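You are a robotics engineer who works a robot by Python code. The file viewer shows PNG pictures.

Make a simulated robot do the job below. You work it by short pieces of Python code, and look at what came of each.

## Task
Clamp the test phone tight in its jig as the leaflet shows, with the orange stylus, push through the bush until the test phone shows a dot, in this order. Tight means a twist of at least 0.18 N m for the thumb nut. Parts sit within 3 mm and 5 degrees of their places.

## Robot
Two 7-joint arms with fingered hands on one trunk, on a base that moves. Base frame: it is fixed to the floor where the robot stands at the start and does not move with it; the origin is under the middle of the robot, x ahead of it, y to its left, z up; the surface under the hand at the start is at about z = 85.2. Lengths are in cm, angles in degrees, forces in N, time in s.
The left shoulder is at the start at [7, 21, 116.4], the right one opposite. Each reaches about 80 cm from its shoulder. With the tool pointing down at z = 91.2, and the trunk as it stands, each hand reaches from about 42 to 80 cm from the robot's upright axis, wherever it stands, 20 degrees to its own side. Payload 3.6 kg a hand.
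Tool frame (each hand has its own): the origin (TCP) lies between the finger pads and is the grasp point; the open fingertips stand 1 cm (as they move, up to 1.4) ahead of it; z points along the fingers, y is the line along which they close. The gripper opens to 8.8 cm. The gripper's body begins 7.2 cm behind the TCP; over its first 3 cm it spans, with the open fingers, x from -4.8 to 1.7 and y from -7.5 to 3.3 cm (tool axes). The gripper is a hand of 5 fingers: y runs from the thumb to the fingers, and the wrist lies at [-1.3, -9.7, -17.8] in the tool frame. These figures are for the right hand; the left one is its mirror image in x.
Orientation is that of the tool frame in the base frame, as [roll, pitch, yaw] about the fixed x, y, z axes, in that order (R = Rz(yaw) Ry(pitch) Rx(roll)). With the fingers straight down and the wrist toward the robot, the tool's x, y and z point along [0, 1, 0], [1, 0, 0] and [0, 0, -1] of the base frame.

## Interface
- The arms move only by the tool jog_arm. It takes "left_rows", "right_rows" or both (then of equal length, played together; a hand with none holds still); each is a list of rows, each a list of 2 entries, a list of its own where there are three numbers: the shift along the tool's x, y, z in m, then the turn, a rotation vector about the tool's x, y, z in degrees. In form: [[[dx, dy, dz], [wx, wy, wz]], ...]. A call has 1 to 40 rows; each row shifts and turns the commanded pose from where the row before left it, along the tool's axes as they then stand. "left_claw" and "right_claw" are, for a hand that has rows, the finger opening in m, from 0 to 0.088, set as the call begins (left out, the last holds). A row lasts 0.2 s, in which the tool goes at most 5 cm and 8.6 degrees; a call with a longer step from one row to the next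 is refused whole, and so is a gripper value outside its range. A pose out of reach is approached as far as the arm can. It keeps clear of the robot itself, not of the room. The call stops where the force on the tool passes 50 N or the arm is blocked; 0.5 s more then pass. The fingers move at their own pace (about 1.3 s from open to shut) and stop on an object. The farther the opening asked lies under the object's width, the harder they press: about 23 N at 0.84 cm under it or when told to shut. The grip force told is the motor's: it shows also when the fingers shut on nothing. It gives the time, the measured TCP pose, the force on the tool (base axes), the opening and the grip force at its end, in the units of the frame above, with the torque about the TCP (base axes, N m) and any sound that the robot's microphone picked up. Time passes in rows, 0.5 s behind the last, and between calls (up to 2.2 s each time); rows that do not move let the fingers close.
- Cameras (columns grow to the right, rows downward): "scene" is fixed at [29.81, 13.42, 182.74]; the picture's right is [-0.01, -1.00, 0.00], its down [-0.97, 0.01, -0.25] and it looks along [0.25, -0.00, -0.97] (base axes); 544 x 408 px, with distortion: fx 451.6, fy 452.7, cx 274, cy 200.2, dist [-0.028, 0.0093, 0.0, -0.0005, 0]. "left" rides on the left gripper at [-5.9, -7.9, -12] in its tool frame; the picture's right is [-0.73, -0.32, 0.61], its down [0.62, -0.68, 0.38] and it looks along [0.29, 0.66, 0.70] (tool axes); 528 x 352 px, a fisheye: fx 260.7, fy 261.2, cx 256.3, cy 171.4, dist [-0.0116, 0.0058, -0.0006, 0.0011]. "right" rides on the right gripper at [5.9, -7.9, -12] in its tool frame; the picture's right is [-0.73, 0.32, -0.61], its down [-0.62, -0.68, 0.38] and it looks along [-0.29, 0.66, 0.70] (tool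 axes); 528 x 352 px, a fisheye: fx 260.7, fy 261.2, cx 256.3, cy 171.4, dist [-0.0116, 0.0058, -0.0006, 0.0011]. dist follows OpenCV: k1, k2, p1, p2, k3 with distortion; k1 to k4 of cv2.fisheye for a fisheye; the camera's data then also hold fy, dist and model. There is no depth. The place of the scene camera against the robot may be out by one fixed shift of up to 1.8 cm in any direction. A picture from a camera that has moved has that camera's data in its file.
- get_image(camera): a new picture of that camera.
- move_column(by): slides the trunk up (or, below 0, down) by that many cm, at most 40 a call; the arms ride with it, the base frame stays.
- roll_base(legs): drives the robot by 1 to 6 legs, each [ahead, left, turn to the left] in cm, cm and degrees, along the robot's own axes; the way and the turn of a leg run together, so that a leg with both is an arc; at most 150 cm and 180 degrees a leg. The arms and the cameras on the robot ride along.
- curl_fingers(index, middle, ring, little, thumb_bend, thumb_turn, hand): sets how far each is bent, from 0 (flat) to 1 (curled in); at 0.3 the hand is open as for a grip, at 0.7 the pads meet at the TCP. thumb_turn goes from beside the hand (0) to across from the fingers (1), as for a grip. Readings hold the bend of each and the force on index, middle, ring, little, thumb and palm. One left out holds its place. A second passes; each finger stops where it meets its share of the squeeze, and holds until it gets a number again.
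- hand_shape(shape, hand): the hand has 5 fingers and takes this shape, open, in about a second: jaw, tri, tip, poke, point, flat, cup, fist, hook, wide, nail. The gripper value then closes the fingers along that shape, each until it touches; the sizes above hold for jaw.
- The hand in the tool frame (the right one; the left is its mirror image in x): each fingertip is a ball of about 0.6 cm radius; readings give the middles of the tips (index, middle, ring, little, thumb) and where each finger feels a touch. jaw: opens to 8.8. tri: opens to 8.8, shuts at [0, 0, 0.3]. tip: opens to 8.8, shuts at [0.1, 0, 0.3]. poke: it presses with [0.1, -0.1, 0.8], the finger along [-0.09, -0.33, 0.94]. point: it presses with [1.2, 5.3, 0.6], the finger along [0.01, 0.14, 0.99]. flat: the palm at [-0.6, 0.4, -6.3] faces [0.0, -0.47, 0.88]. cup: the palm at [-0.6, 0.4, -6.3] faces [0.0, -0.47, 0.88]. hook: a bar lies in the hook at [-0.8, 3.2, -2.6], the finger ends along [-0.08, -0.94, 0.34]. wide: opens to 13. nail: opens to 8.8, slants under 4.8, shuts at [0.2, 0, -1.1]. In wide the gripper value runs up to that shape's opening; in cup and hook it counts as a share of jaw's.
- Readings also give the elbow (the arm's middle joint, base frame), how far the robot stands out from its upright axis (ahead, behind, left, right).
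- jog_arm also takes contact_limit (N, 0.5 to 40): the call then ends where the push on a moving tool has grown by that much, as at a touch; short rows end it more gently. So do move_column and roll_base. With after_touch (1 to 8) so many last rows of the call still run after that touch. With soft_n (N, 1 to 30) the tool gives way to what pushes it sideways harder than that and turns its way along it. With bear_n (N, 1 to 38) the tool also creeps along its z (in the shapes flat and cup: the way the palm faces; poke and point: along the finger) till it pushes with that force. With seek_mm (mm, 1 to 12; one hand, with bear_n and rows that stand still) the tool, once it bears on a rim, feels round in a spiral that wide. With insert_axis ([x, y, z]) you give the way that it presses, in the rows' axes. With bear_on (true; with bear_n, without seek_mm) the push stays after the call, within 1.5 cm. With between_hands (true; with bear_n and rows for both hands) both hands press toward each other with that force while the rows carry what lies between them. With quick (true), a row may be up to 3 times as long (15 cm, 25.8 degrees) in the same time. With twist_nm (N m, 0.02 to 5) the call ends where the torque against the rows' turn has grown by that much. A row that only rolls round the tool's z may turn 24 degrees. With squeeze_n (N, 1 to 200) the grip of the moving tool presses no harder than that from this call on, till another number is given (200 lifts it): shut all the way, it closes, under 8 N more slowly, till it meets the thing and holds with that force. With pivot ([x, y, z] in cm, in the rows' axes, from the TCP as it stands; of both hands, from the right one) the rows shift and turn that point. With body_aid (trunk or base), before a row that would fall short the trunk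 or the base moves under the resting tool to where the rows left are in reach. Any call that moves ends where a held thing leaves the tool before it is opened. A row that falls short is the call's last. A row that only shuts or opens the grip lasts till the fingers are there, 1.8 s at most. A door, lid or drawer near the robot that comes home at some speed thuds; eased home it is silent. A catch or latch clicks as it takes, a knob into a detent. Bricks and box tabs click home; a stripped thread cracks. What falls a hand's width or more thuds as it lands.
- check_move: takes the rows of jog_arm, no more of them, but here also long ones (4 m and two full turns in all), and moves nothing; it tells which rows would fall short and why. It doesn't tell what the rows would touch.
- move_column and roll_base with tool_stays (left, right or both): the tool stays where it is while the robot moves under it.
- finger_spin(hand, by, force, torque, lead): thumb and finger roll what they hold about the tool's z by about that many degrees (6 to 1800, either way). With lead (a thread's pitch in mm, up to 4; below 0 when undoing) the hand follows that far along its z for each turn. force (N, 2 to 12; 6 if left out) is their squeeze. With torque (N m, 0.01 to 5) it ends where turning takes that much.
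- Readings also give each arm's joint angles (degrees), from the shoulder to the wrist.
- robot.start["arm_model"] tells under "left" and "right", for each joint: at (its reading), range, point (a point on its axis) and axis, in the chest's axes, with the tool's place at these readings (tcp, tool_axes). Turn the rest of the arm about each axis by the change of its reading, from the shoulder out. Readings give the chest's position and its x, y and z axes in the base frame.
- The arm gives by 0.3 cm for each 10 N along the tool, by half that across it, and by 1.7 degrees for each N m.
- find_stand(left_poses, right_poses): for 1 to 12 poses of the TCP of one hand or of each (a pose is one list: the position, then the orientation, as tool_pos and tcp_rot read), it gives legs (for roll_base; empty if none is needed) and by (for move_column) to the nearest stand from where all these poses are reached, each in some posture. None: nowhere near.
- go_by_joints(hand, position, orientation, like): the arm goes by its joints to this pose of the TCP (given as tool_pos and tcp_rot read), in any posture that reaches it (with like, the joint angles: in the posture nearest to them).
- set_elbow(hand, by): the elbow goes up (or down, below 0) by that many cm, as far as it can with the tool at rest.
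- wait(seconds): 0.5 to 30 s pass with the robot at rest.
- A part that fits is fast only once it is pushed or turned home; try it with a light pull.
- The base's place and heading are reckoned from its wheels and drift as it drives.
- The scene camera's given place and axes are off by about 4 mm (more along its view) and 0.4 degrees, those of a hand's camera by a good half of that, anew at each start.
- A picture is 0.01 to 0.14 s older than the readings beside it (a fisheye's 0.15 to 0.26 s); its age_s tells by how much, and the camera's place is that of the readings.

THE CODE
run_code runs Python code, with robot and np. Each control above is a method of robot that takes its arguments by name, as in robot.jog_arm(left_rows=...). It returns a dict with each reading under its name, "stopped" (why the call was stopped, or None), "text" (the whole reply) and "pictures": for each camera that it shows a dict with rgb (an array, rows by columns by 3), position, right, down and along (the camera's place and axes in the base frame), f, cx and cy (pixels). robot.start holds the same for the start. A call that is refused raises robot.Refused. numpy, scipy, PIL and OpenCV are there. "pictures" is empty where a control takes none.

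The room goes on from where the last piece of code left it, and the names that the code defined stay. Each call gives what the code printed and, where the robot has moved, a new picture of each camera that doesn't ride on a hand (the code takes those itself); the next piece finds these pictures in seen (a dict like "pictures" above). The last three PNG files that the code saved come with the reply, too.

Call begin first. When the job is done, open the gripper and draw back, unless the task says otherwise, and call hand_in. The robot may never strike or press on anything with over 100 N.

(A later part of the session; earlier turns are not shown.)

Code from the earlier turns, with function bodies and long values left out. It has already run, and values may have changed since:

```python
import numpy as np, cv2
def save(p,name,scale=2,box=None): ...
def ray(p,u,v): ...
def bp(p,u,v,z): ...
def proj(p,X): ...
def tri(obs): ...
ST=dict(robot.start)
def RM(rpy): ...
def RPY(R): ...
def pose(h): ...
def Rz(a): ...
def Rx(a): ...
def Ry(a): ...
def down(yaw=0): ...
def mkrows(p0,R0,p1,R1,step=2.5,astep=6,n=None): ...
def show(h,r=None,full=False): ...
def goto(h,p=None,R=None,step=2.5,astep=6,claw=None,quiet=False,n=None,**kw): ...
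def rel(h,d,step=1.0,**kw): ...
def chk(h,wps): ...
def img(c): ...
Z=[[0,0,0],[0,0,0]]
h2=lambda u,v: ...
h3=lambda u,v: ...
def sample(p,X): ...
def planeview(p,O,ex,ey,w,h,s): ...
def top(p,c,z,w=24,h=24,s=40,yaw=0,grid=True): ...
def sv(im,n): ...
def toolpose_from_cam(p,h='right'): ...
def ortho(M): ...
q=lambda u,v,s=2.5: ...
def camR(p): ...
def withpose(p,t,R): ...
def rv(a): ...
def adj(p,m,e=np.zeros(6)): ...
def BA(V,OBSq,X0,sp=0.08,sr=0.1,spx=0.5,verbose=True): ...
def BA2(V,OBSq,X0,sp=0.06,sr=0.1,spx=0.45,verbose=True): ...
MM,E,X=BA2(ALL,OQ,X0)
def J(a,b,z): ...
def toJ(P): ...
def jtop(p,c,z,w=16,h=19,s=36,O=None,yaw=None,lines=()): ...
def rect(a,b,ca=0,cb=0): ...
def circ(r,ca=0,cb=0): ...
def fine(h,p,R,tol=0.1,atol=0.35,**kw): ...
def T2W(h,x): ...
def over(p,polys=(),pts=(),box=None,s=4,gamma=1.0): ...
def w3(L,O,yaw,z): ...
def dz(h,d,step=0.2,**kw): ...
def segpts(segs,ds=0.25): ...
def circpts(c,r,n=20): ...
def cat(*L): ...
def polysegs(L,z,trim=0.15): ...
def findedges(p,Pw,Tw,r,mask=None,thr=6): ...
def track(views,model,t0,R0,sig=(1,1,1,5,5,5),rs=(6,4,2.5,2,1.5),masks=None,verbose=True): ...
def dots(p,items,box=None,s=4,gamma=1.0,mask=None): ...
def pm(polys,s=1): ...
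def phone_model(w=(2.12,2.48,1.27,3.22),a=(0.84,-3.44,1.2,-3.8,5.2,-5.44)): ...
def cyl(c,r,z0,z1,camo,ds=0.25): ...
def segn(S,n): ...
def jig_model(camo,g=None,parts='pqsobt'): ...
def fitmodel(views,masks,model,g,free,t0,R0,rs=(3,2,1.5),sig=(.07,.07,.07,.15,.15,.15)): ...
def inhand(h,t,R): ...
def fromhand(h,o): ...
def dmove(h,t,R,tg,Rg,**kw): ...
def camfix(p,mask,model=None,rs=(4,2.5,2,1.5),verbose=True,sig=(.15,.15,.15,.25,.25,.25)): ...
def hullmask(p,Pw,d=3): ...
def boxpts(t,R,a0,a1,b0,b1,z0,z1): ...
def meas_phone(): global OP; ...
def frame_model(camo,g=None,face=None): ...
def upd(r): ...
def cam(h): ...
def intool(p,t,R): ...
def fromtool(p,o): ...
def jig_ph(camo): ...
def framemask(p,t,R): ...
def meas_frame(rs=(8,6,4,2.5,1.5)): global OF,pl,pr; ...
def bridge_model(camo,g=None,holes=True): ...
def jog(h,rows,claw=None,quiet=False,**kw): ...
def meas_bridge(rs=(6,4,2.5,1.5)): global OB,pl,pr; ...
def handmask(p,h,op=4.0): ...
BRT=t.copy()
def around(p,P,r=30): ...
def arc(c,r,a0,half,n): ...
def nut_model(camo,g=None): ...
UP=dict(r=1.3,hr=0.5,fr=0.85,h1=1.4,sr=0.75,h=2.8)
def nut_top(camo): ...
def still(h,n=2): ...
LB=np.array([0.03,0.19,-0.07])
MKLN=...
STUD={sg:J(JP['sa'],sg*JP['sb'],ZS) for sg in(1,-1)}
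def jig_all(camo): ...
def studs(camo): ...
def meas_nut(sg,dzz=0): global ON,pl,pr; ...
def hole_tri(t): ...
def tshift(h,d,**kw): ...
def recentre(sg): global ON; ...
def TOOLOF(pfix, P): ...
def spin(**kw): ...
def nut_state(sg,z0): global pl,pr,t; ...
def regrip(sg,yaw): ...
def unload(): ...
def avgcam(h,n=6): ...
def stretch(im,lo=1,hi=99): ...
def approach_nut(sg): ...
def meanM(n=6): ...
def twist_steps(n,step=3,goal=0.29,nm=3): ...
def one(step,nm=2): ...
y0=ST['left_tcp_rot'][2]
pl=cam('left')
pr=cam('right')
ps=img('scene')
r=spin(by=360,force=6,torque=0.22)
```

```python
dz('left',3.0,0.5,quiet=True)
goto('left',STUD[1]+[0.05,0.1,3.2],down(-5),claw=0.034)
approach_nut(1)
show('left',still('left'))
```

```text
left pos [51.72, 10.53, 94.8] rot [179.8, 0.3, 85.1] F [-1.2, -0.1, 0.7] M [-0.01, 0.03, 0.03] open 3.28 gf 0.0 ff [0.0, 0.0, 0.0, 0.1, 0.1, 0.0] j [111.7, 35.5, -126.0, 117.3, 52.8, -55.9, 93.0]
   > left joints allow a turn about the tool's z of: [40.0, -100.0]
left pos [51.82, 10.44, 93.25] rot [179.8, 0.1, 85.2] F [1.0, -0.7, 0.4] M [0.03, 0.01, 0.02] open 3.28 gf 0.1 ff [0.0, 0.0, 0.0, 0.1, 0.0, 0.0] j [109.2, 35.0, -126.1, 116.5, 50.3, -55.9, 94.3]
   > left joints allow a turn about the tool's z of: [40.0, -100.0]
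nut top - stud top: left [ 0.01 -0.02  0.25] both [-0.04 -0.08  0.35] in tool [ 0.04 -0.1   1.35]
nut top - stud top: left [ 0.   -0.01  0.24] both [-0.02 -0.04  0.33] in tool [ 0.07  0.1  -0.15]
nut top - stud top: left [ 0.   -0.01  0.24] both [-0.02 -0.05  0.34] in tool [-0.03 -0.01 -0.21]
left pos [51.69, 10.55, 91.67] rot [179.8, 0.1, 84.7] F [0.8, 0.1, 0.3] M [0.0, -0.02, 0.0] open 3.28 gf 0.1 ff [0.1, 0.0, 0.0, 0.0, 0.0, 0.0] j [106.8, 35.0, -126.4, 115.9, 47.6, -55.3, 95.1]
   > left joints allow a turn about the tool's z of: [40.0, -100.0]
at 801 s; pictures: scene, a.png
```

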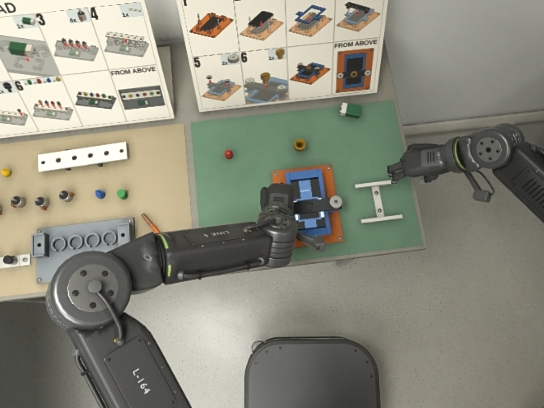

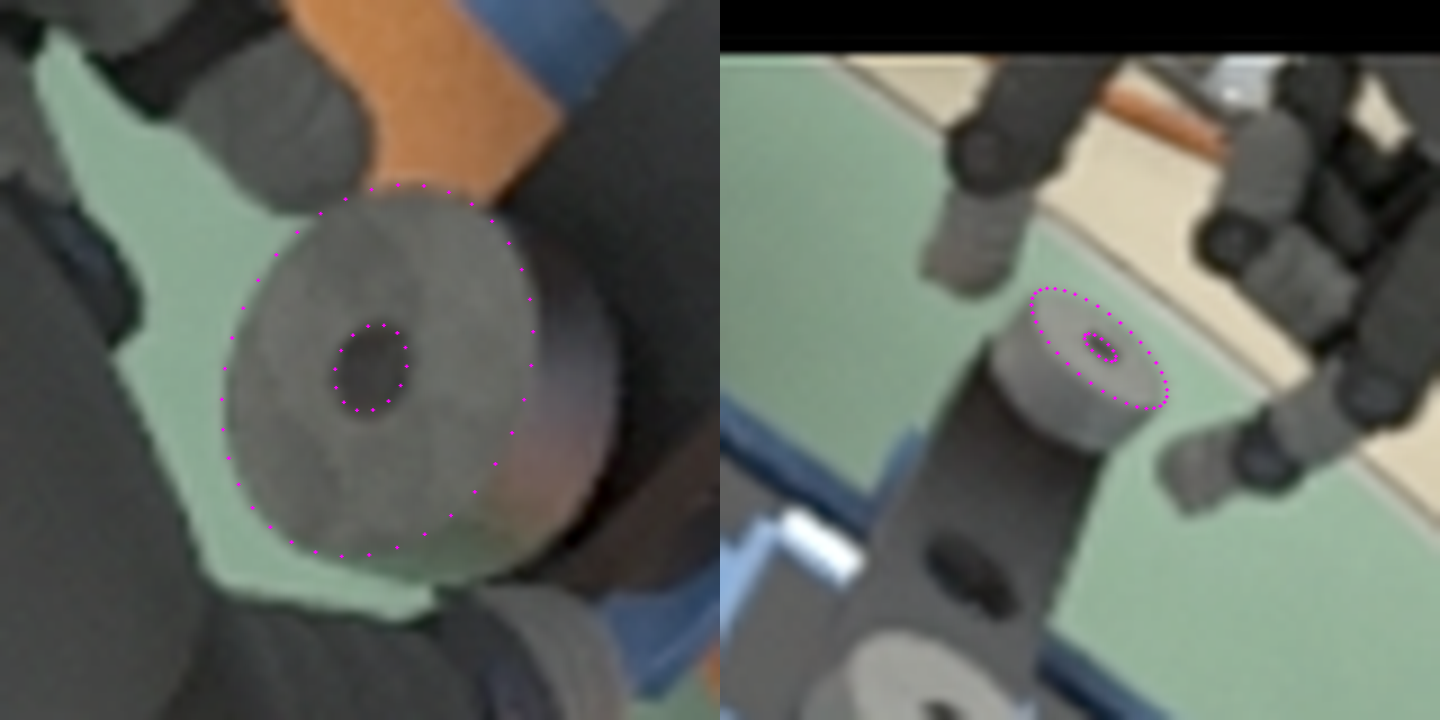

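```python
r=spin(by=360,force=6,torque=0.22)
print([l for l in r['text'].split('\n') if 'heard' in l])
still('left');z,x=nut_state(1,0.33)
```

```text
left pos [52.15, 11.13, 91.72] rot [-180.0, 0.4, 126.9] F [0.1, -0.5, 0.1] M [-0.01, 0.0, -0.01] open 4.26 gf 0.0 ff [0.1, 0.0, 0.0, 0.0, 0.1, 0.0] j [111.0, 19.7, -129.9, 108.2, 66.5, -74.3, 130.6] STOPPED: the twist at the wrist rose to the torque asked for
   > fingers rolled: 51.0
   > strokes: 2
   > stopped: the twist at the wrist rose to the torque asked for
time 845.8 {'stopped': 'the twist at the wrist rose to the torque asked for', 'fingers rolled': 51.0, 'strokes': 2}
[]
nut top - stud top: left [-0.   -0.    0.27] both [-0.01 -0.03  0.34] in tool [-0.17 -0.68 -0.09]
at 846 s; pictures: scene, a.png
```

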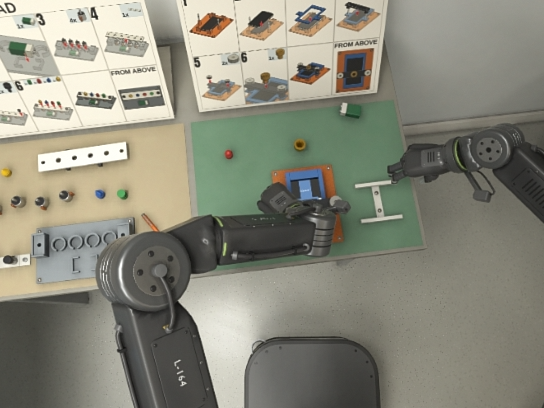

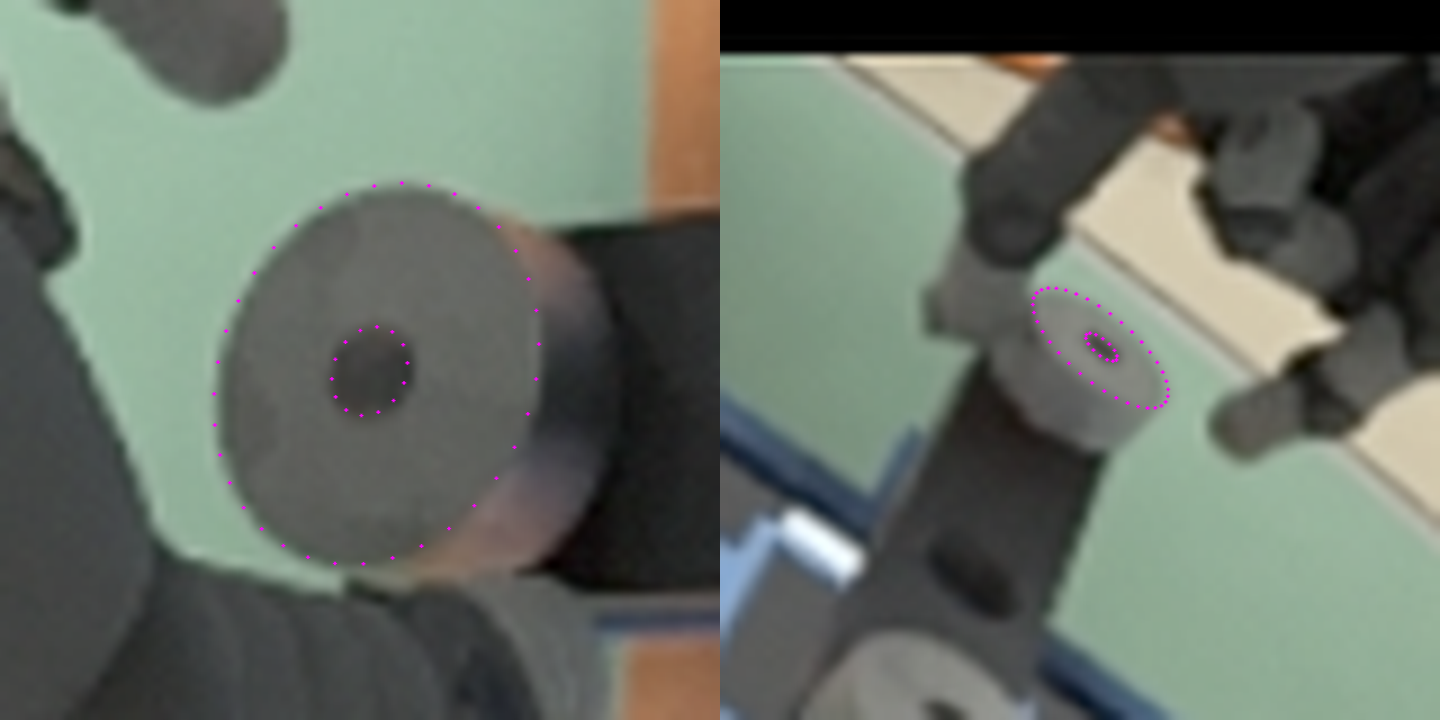

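```python
rel('left',[-0.3,-0.35,0],step=.2,quiet=True)
dz('left',5.0,0.5,quiet=True)
print(X['bush'],UP)
B0=np.array([67.12,6.74,88.09])
goto('left',[B0[0],B0[1],96],down(0),claw=0.04,quiet=True)
fine('left',B0+[0,0,4.0],down(0),step=1)
print(chk('right',[([62,-14,93],down(60))]))
fine('right',np.array([62,-14,93.]),down(60))
still('left');still('right')
pl=cam('left');pr=cam('right')
sv(over(pl,pts=[B0],s=2.5,gamma=.8),'a.png');sv(over(pr,pts=[B0],s=2.5,gamma=.8),'b.png')
sv(np.hstack([over(p,box=around(p,B0-[0,0,1.2],40),s=9,gamma=.7) for p in (pl,pr)]),'c.png')
```

```text
[67.12  6.74 88.09] {'r': 1.3, 'hr': 0.5, 'fr': 0.85, 'h1': 1.4, 'sr': 0.75, 'h': 2.8}
left pos [66.95, 6.67, 91.96] rot [179.6, 0.3, 89.7] F [0.3, 0.2, -0.4] M [-0.05, -0.02, 0.01] open 4.05 gf 0.0 ff [0.0, 0.0, 0.0, 0.0, 0.1, 0.1] j [101.4, 15.1, -123.6, 72.1, 72.1, -45.5, 72.0]
   > left joints allow a turn about the tool's z of: [80.0, -60.0]
every row is in reach
right fingertips at the last pose, as now bent (base frame): [[62.7, -11.2, 92.6], [64.0, -11.9, 92.7], [63.5, -15.4, 97.6], [64.3, -16.0, 98.2], [60.6, -16.3, 92.7]]
{'stopped': None, 'text': 'every row is in reach\nright fingertips at the last pose, as now bent (base frame): [[62.7, -11.2, 92.6], [64.0, -11.9, 92.7], [63.5, -15.4, 97.6], [64.3, -16.0, 98.2], [60.6, -16.3, 92.7]]', 'every row is in reach': '', 'right fingertips at the last pose, as now bent (base frame)': [[62.7, -11.2, 92.6], [64.0, -11.9, 92.7], [63.5, -15.4, 97.6], [64.3, -16.0, 98.2], [60.6, -16.3, 92.7]], 'pictures': {}}
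right pos [61.97, -13.91, 92.93] rot [179.7, 0.2, 150.0] F [-0.3, 0.5, 0.7] M [0.0, 0.0, -0.04] open 4.16 gf 0.1 ff [0.0, 0.1, 0.0, 0.0, 0.1, 0.0] j [91.1, 37.6, -103.9, 74.5, 114.4, -44.1, -34.0]
   > right joints allow a turn about the tool's z of: [20.0, -40.0]
at 859 s; pictures: scene, a.png, b.png, c.png
```

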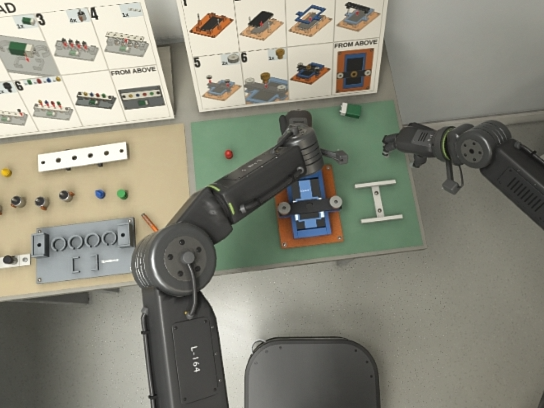

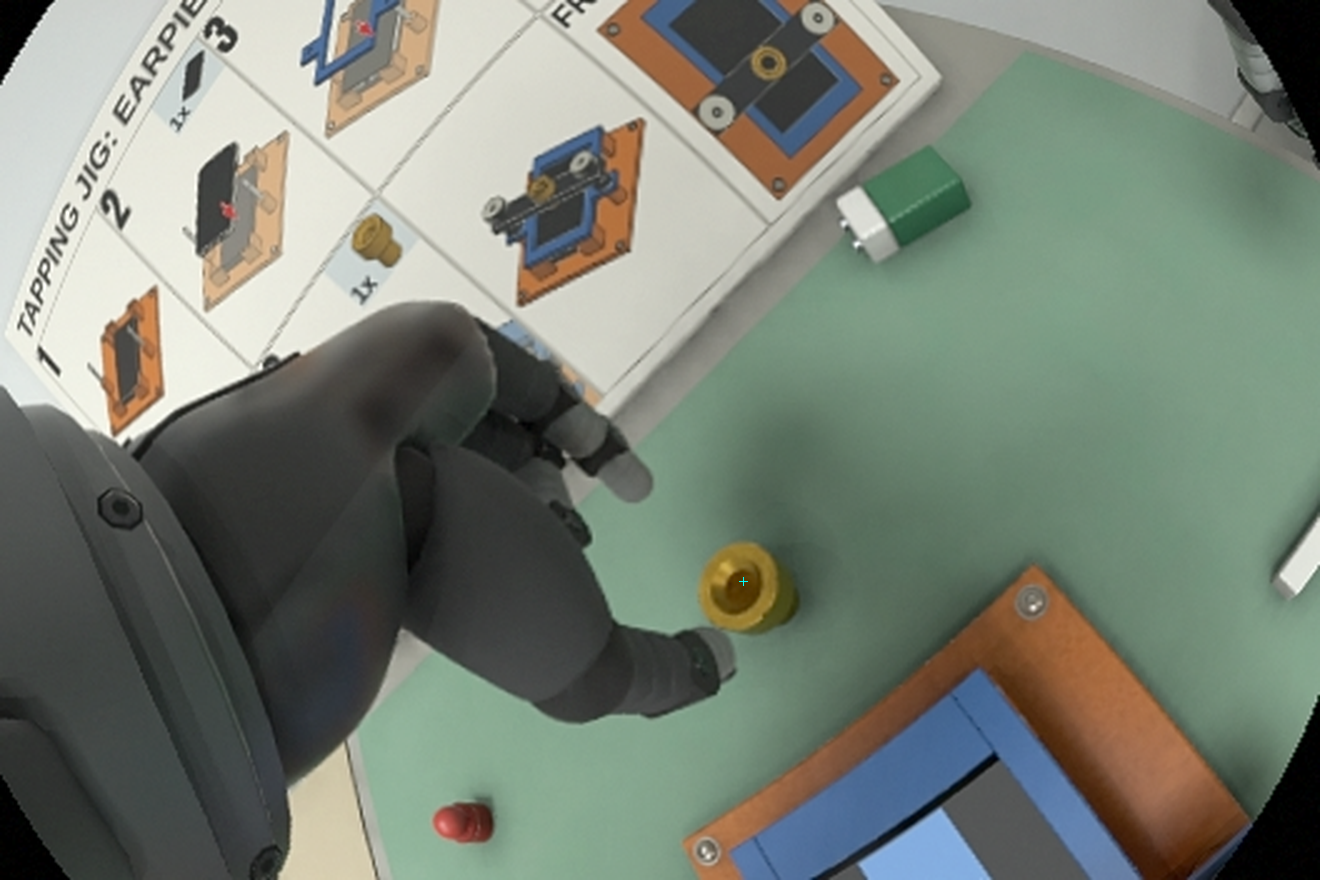

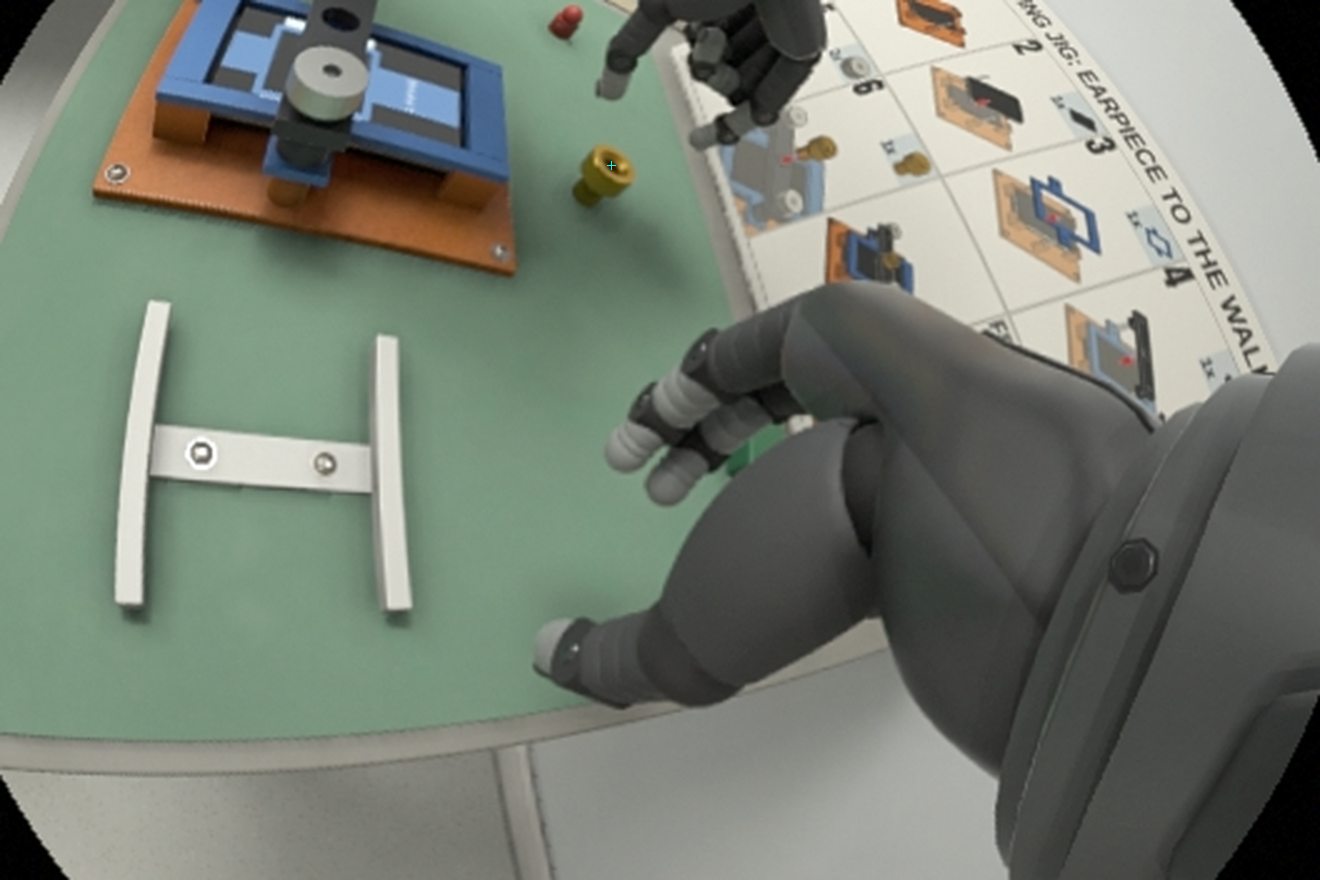

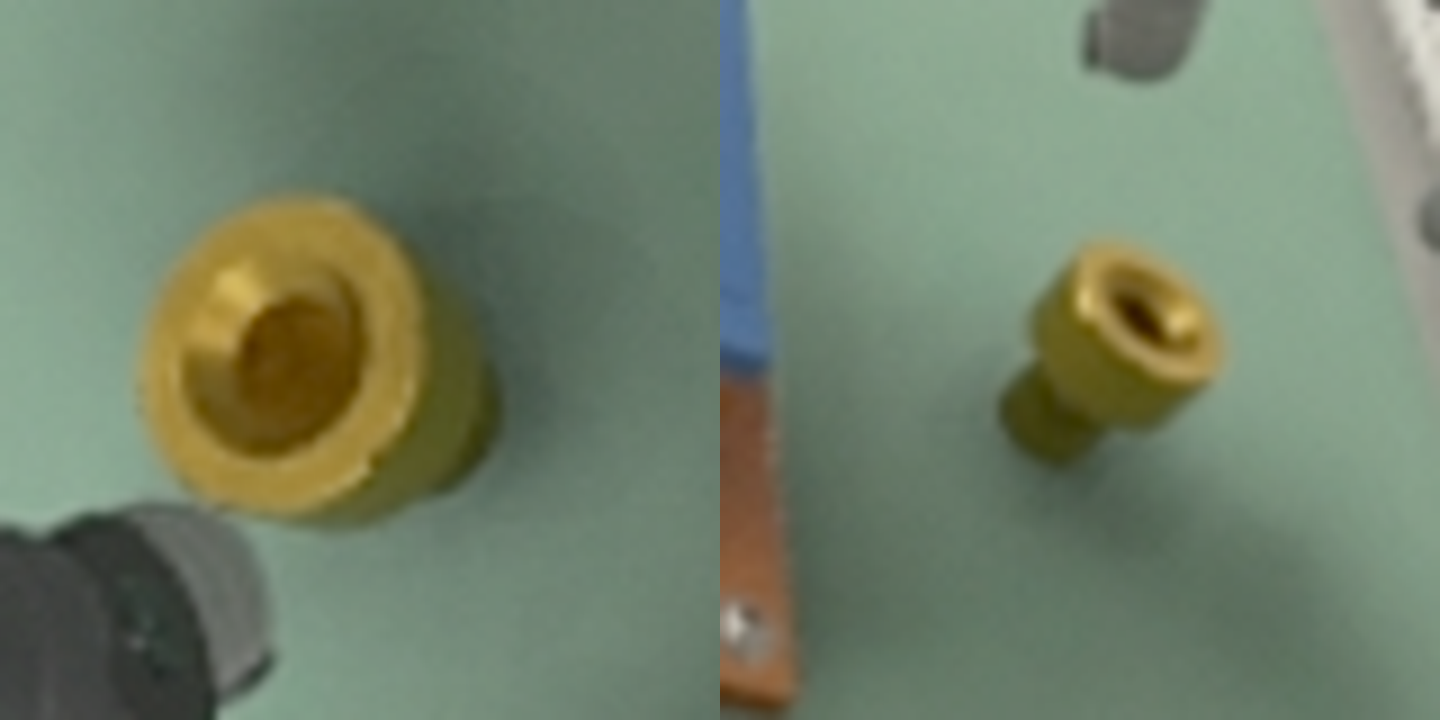

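```python
def bush_model(camo,g=None,stem=True):
    g=g or UP;a0=np.arctan2(camo[1],camo[0]);el=np.degrees(np.arctan2(camo[2],np.hypot(camo[0],camo[1])))
    L=[arc([0,0,0],g['r'],a0+np.pi,1.5,20),circpts([0,0,0],g['fr'],20),arc([0,0,-g['h1']],g['r'],a0,1.3,18)]
    def sil(r,z0,z1,n):
        P=[]
        for a,b in cyl([0,0],r,z0,z1,camo): P.append(np.linspace(a,b,n))
        P=np.concatenate(P);return P,np.tile([0,0,1.],(len(P),1))
    L.append(sil(g['r'],-.25,-g['h1']+.2,4))
    if stem and el<42:
        L.append(arc([0,0,-g['h']],g['sr'],a0,1.3,12));L.append(sil(g['sr'],-g['h']+.2,-g['h']+.7,3))
    return cat(*L)
t=tri([(pl,*(np.array(around(pl,B0-[0,0,1.2],40)[:2])+np.array([278,360])/9-.5)),(pr,*(np.array(around(pr,B0-[0,0,1.2],40)[:2])+np.array([1148-720,312])/9-.5))]);print(t)
t=t[0]
thumbm=pm([[(600,630),(740,625),(740,700),(600,720)]],2.5)
g,t2,R2,E=fitmodel([pl,pr],[thumbm,None],bush_model,UP,['r','fr','h1','sr','h'],t,np.eye(3),rs=(2.5,2,1.5))
sv(np.hstack([dots(p,[(lambda c:bush_model(c,g),t2+e[:3],rv(e[3:])@R2)],box=around(p,B0-[0,0,1.2],40),s=9,gamma=.7) for p,e in zip((pl,pr),E)]),'c.png')
```

```text
(array([67.21,  7.01, 88.03]), [0.09, 0.09])
{'r': 1.278, 'hr': 0.5, 'fr': 0.86, 'h1': 1.207, 'sr': 0.758, 'h': 2.739} [67.22  6.98 88.11] [-0.41  0.12  0.  ]
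[[-0.07  0.02 -0.02  0.    0.   -0.  ]
 [ 0.07 -0.02  0.02 -0.01 -0.    0.  ]]
at 859 s; pictures: c.png
```

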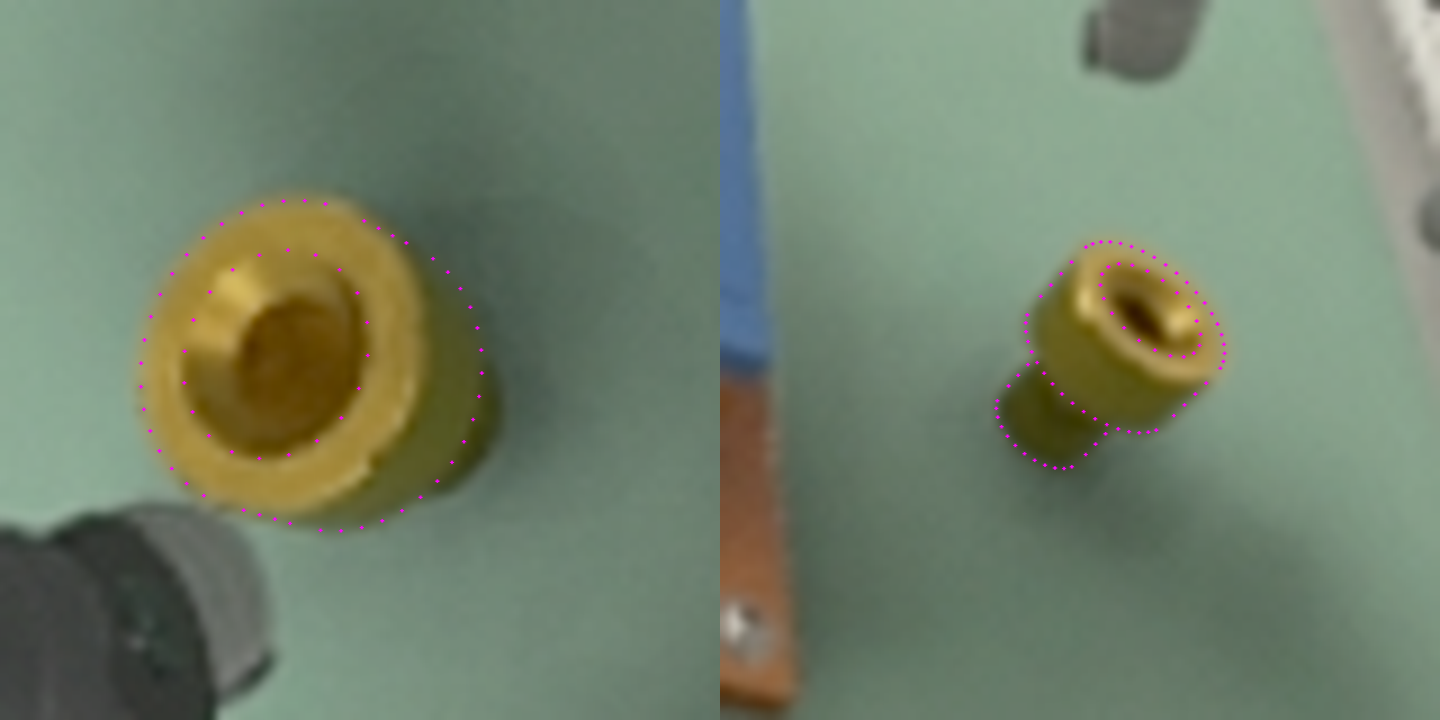

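```python
UP.update(r=1.29,fr=0.86,h1=1.2,sr=0.76,h=2.77)
B1=np.array([67.17,6.99,88.09])
def bush_intool(zt=88.09):
    global pl,pr,tb
    pl=cam('left');pr=cam('right')
    tb,_=track([pl],bush_model,B1,np.eye(3),sig=(.3,.3,.02,.01,.01,.01),masks=[MKB],rs=(4,3,2,1.5),verbose=False)
    x=intool(pl,tb,np.eye(3))[0]-LB;print('bush',tb,'in tool',x)
    sv(np.hstack([dots(p,[(bush_model,tb,np.eye(3))],box=around(p,tb-[0,0,.8],45),s=8,gamma=.7) for p in (pl,pr)]),'c.png')
    return x
MKB=MKLN
fine('left',B1+[-.19,-.03,2.0],down(0),step=.5);still('left')
x=bush_intool()
tshift('left',[x[0],x[1],0],quiet=True)
dz('left',-(x[2]+0.25),0.15,contact_limit=2.5,quiet=True);still('left')
for i in range(3):
    x=bush_intool()
    if np.hypot(x[0],x[1])<0.07 and abs(x[2]+0.3)<0.1:break
    tshift('left',[x[0]*.7,x[1]*.7,(x[2]+0.3)*.8],quiet=True);still('left')
show('left',still('left'))
```

```text
left pos [67.01, 6.85, 90.09] rot [179.8, 0.3, 89.7] F [-0.5, -0.2, -0.3] M [0.0, 0.01, 0.01] open 4.05 gf 0.0 ff [0.0, 0.0, 0.0, 0.1, 0.0, 0.1] j [98.3, 14.6, -124.1, 70.3, 69.9, -44.0, 73.0]
   > left joints allow a turn about the tool's z of: [70.0, -60.0]
bush [67.32  6.86 88.09] in tool [-0.12  0.21  2.06]
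bush [67.14  6.8  88.09] in tool [ 0.06 -0.08 -0.3 ]
bush [67.27  6.8  88.09] in tool [ 0.04  0.03 -0.1 ]
bush [67.23  6.73 88.09] in tool [-0.03  0.07 -0.34]
left pos [67.25, 6.81, 87.47] rot [179.8, 0.3, 89.7] F [-0.1, -0.1, -0.9] M [0.0, -0.03, 0.0] open 4.05 gf 0.1 ff [0.0, 0.1, 0.0, 0.1, 0.1, 0.1] j [94.7, 13.9, -122.4, 67.4, 67.5, -43.6, 72.7]
   > left joints allow a turn about the tool's z of: [30.0, -60.0]
at 871 s; pictures: scene, c.png
```

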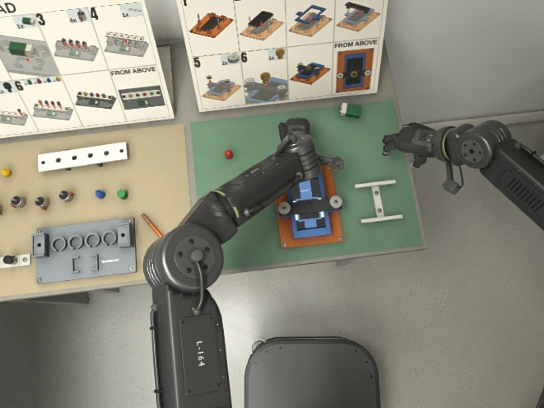

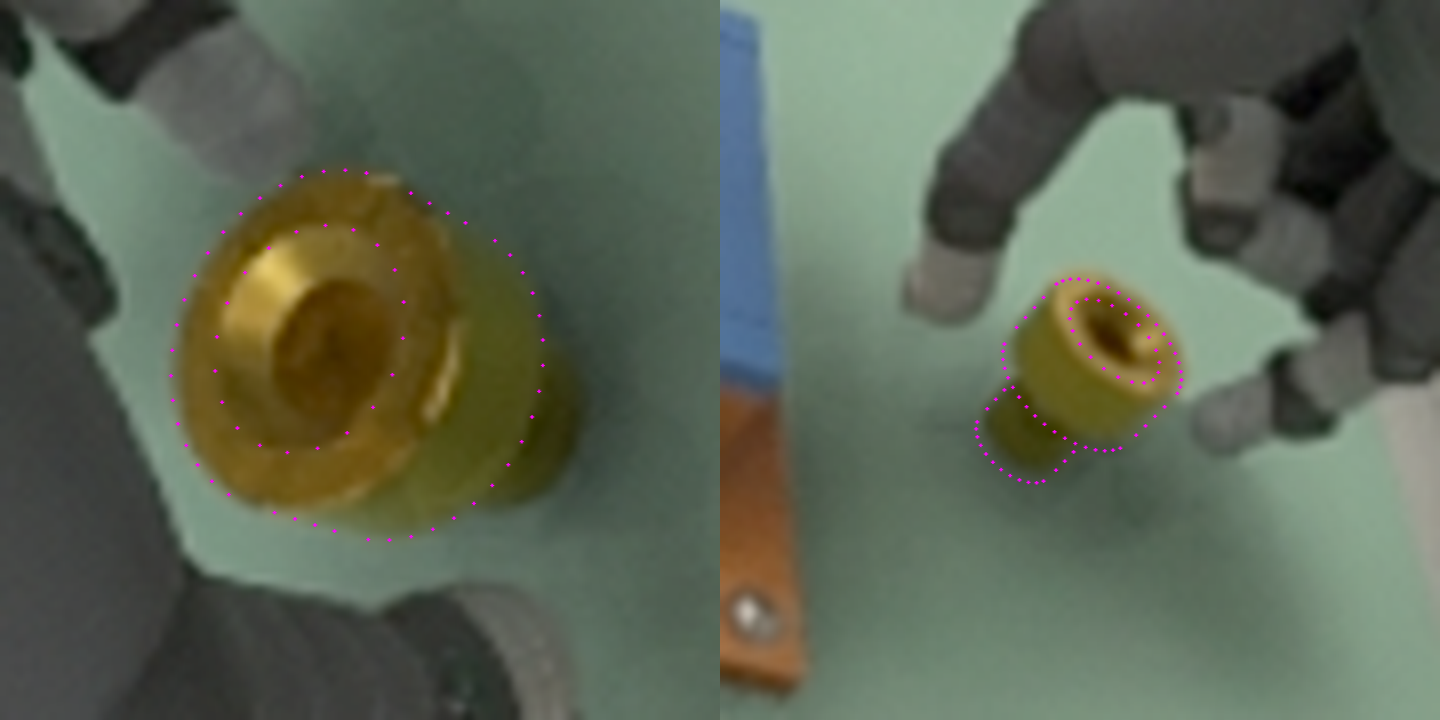

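```python
x=bush_intool()
t3,R3=track([pl],bush_model,tb,np.eye(3),sig=(.5,.5,.5,.01,.01,.01),masks=[MKB],rs=(3,2,1.5));print(intool(pl,t3,R3)[0]-LB)
t4,R4=track([pl,pr],bush_model,tb,np.eye(3),sig=(.5,.5,.5,.01,.01,.01),masks=[MKB,None],rs=(3,2,1.5));print(intool(pl,t4,R4)[0]-LB)
print(pl['tool'][0],pose('left')[0])
tp,Rt=pl['tool'];ft=np.array(ST['left_fingertips'])[[0,4]]
sv(np.hstack([over(p,pts=[tp+Rt@f for f in ft],box=around(p,tb-[0,0,.8],55),s=7,gamma=.7) for p in (pl,pr)]),'b.png')
```

```text
bush [67.41  6.96 88.09] in tool [ 0.09 -0.03 -0.33]
  fit t [67.34  6.91 88.2 ] rpy [-0.  0.  0.] n 32 med px 0.16 sd [0.09 0.05 0.13 0.01 0.01 0.01]
[ 0.04 -0.1  -0.44]
  fit t [67.34  6.95 88.14] rpy [-0.  0. -0.] n 111 med px 0.24 sd [0.03 0.03 0.04 0.01 0.01 0.01]
[ 0.07 -0.1  -0.38]
[67.25  6.84 87.69] [67.25  6.81 87.47]
at 871 s; pictures: c.png, b.png
```

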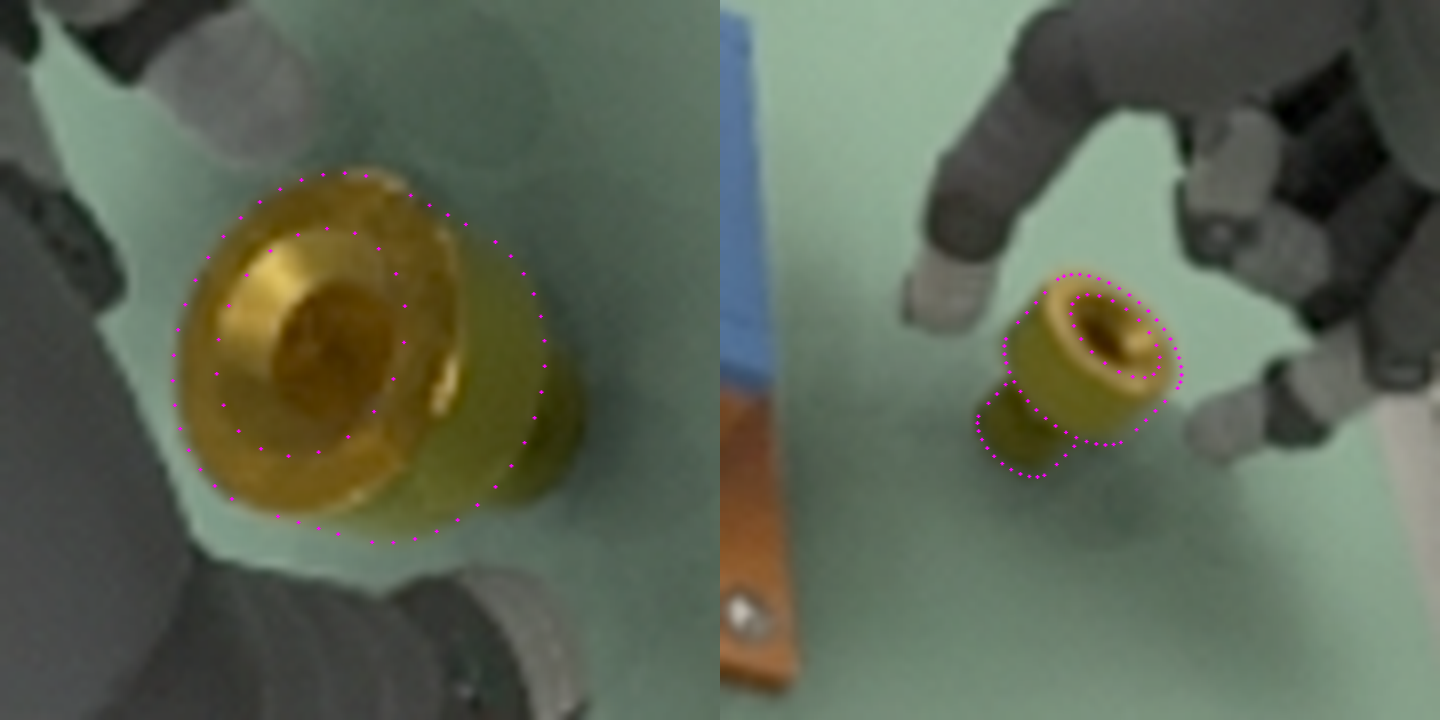

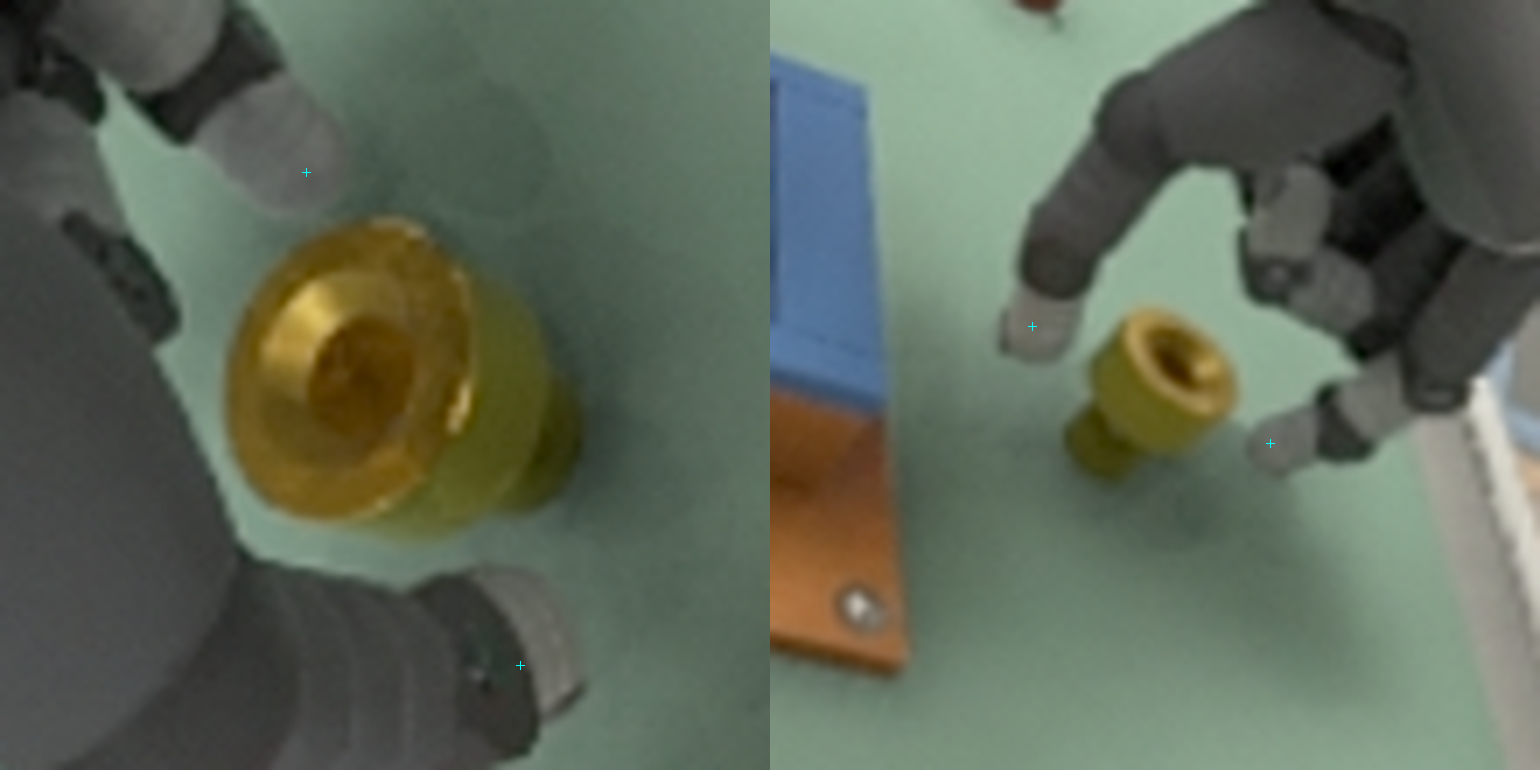

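```python
tshift('left',[0.07,-0.03,-0.03],quiet=True);still('left')
x=bush_intool()
if abs(x[0])<0.09 and abs(x[1])<0.15:
    jog('left',[Z]*3,claw=0.031,quiet=True)
    r=jog('left',[Z]*6,claw=0.0,squeeze_n=6)
    print(ST['left_fingertips'])
    pl=cam('left');pr=cam('right')
    t3,R3=track([pl,pr],bush_model,tb,np.eye(3),sig=(.3,.3,.3,4,4,.01),masks=[MKB,None],rs=(3,2,1.5));print(intool(pl,t3,R3)[0]-LB)
    sv(np.hstack([dots(p,[(bush_model,t3,R3)],box=around(p,tb-[0,0,.8],45),s=8,gamma=.7) for p in (pl,pr)]),'c.png')
```

```text
bush [67.22  6.84 88.09] in tool [-0.   -0.01 -0.3 ]
left pos [67.22, 6.69, 87.55] rot [180.0, 0.4, 89.6] F [-0.1, 0.7, -0.4] M [0.0, 0.01, 0.01] open 2.13 gf 6.0 ff [5.1, 0.1, 0.0, 0.1, 5.1, 0.1] j [94.8, 14.1, -122.4, 67.8, 67.4, -43.7, 72.8]
   > left joints allow a turn about the tool's z of: [30.0, -60.0]
[[-0.04, 1.54, 0.29], [0.81, -0.19, -4.81], [2.09, -0.63, -5.26], [3.03, -0.69, -5.83], [0.0, -1.81, 0.33]]
  fit t [67.11  6.79 88.27] rpy [-2.38  0.01 -0.  ] n 108 med px 0.33 sd [0.03 0.03 0.04 1.39 1.21 0.01]
[-0.05 -0.12 -0.49]
at 875 s; pictures: scene, c.png
```

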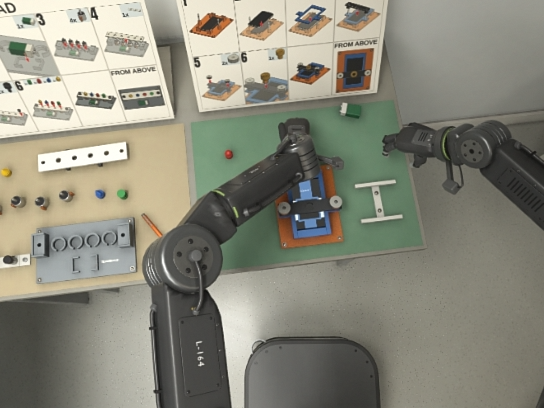

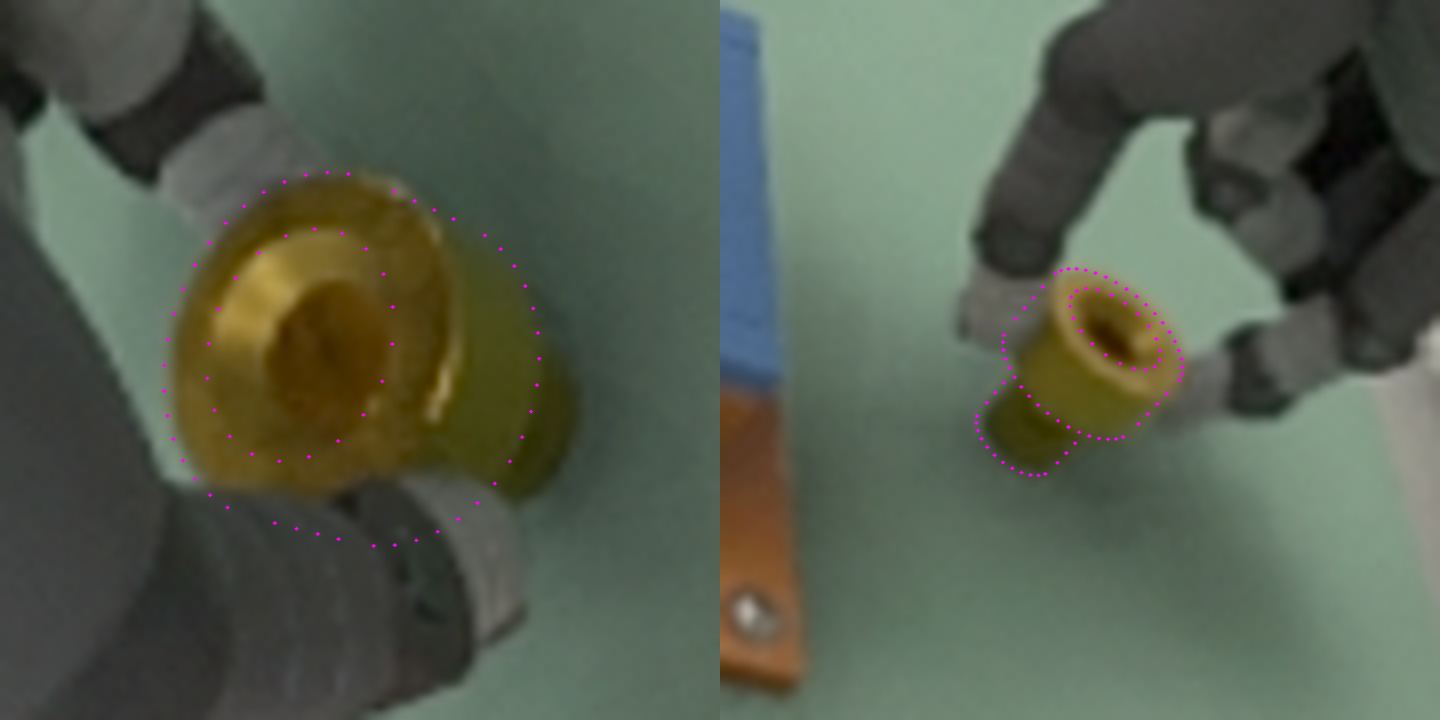

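```python
dz('left',1.5,0.3,quiet=True);print(ST['left_finger forces'],ST['left_opening'])
dz('left',7.5,0.8,quiet=True);print(ST['left_finger forces'],ST['left_opening'])
fine('right',np.array([60,-12,95.]),down(80))
goto('left',[BRT[0],BRT[1],96.3],down(5),step=1.2,quiet=True)
fine('left',np.array([BRT[0],BRT[1],94.0]),down(5),step=.4);still('left')
pl=cam('left');pr=cam('right')
sv(over(pl,pts=[BRT],s=2.5,gamma=.8),'a.png');sv(over(pr,pts=[BRT],s=2.5,gamma=.8),'b.png')
sv(np.hstack([over(p,box=around(p,BRT+[0,0,2],50),s=7,gamma=.7) for p in (pl,pr)]),'c.png')
```

```text
[5.8, 0.0, 0.1, 0.0, 5.8, 0.0] 2.21
[5.7, 0.0, 0.1, 0.0, 5.8, 0.0] 2.21
right pos [59.88, -12.16, 94.91] rot [179.7, -0.1, 170.1] F [0.8, 0.1, 0.0] M [0.01, -0.02, 0.05] open 4.16 gf 0.0 ff [0.1, 0.0, 0.0, 0.0, 0.0, 0.1] j [89.1, 35.1, -95.9, 70.5, 121.2, -58.9, -54.7]
   > right joints allow a turn about the tool's z of: [150.0, -30.0]
left pos [52.23, 4.97, 94.01] rot [180.0, 0.0, 95.1] F [0.1, -0.4, 0.0] M [0.01, 0.02, -0.03] open 2.21 gf 5.7 ff [5.9, 0.1, 0.0, 0.0, 5.8, 0.0] j [110.3, 22.4, -122.2, 111.1, 58.8, -65.2, 105.3]
   > left joints allow a turn about the tool's z of: [50.0, -80.0]
at 887 s; pictures: scene, a.png, b.png, c.png
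```

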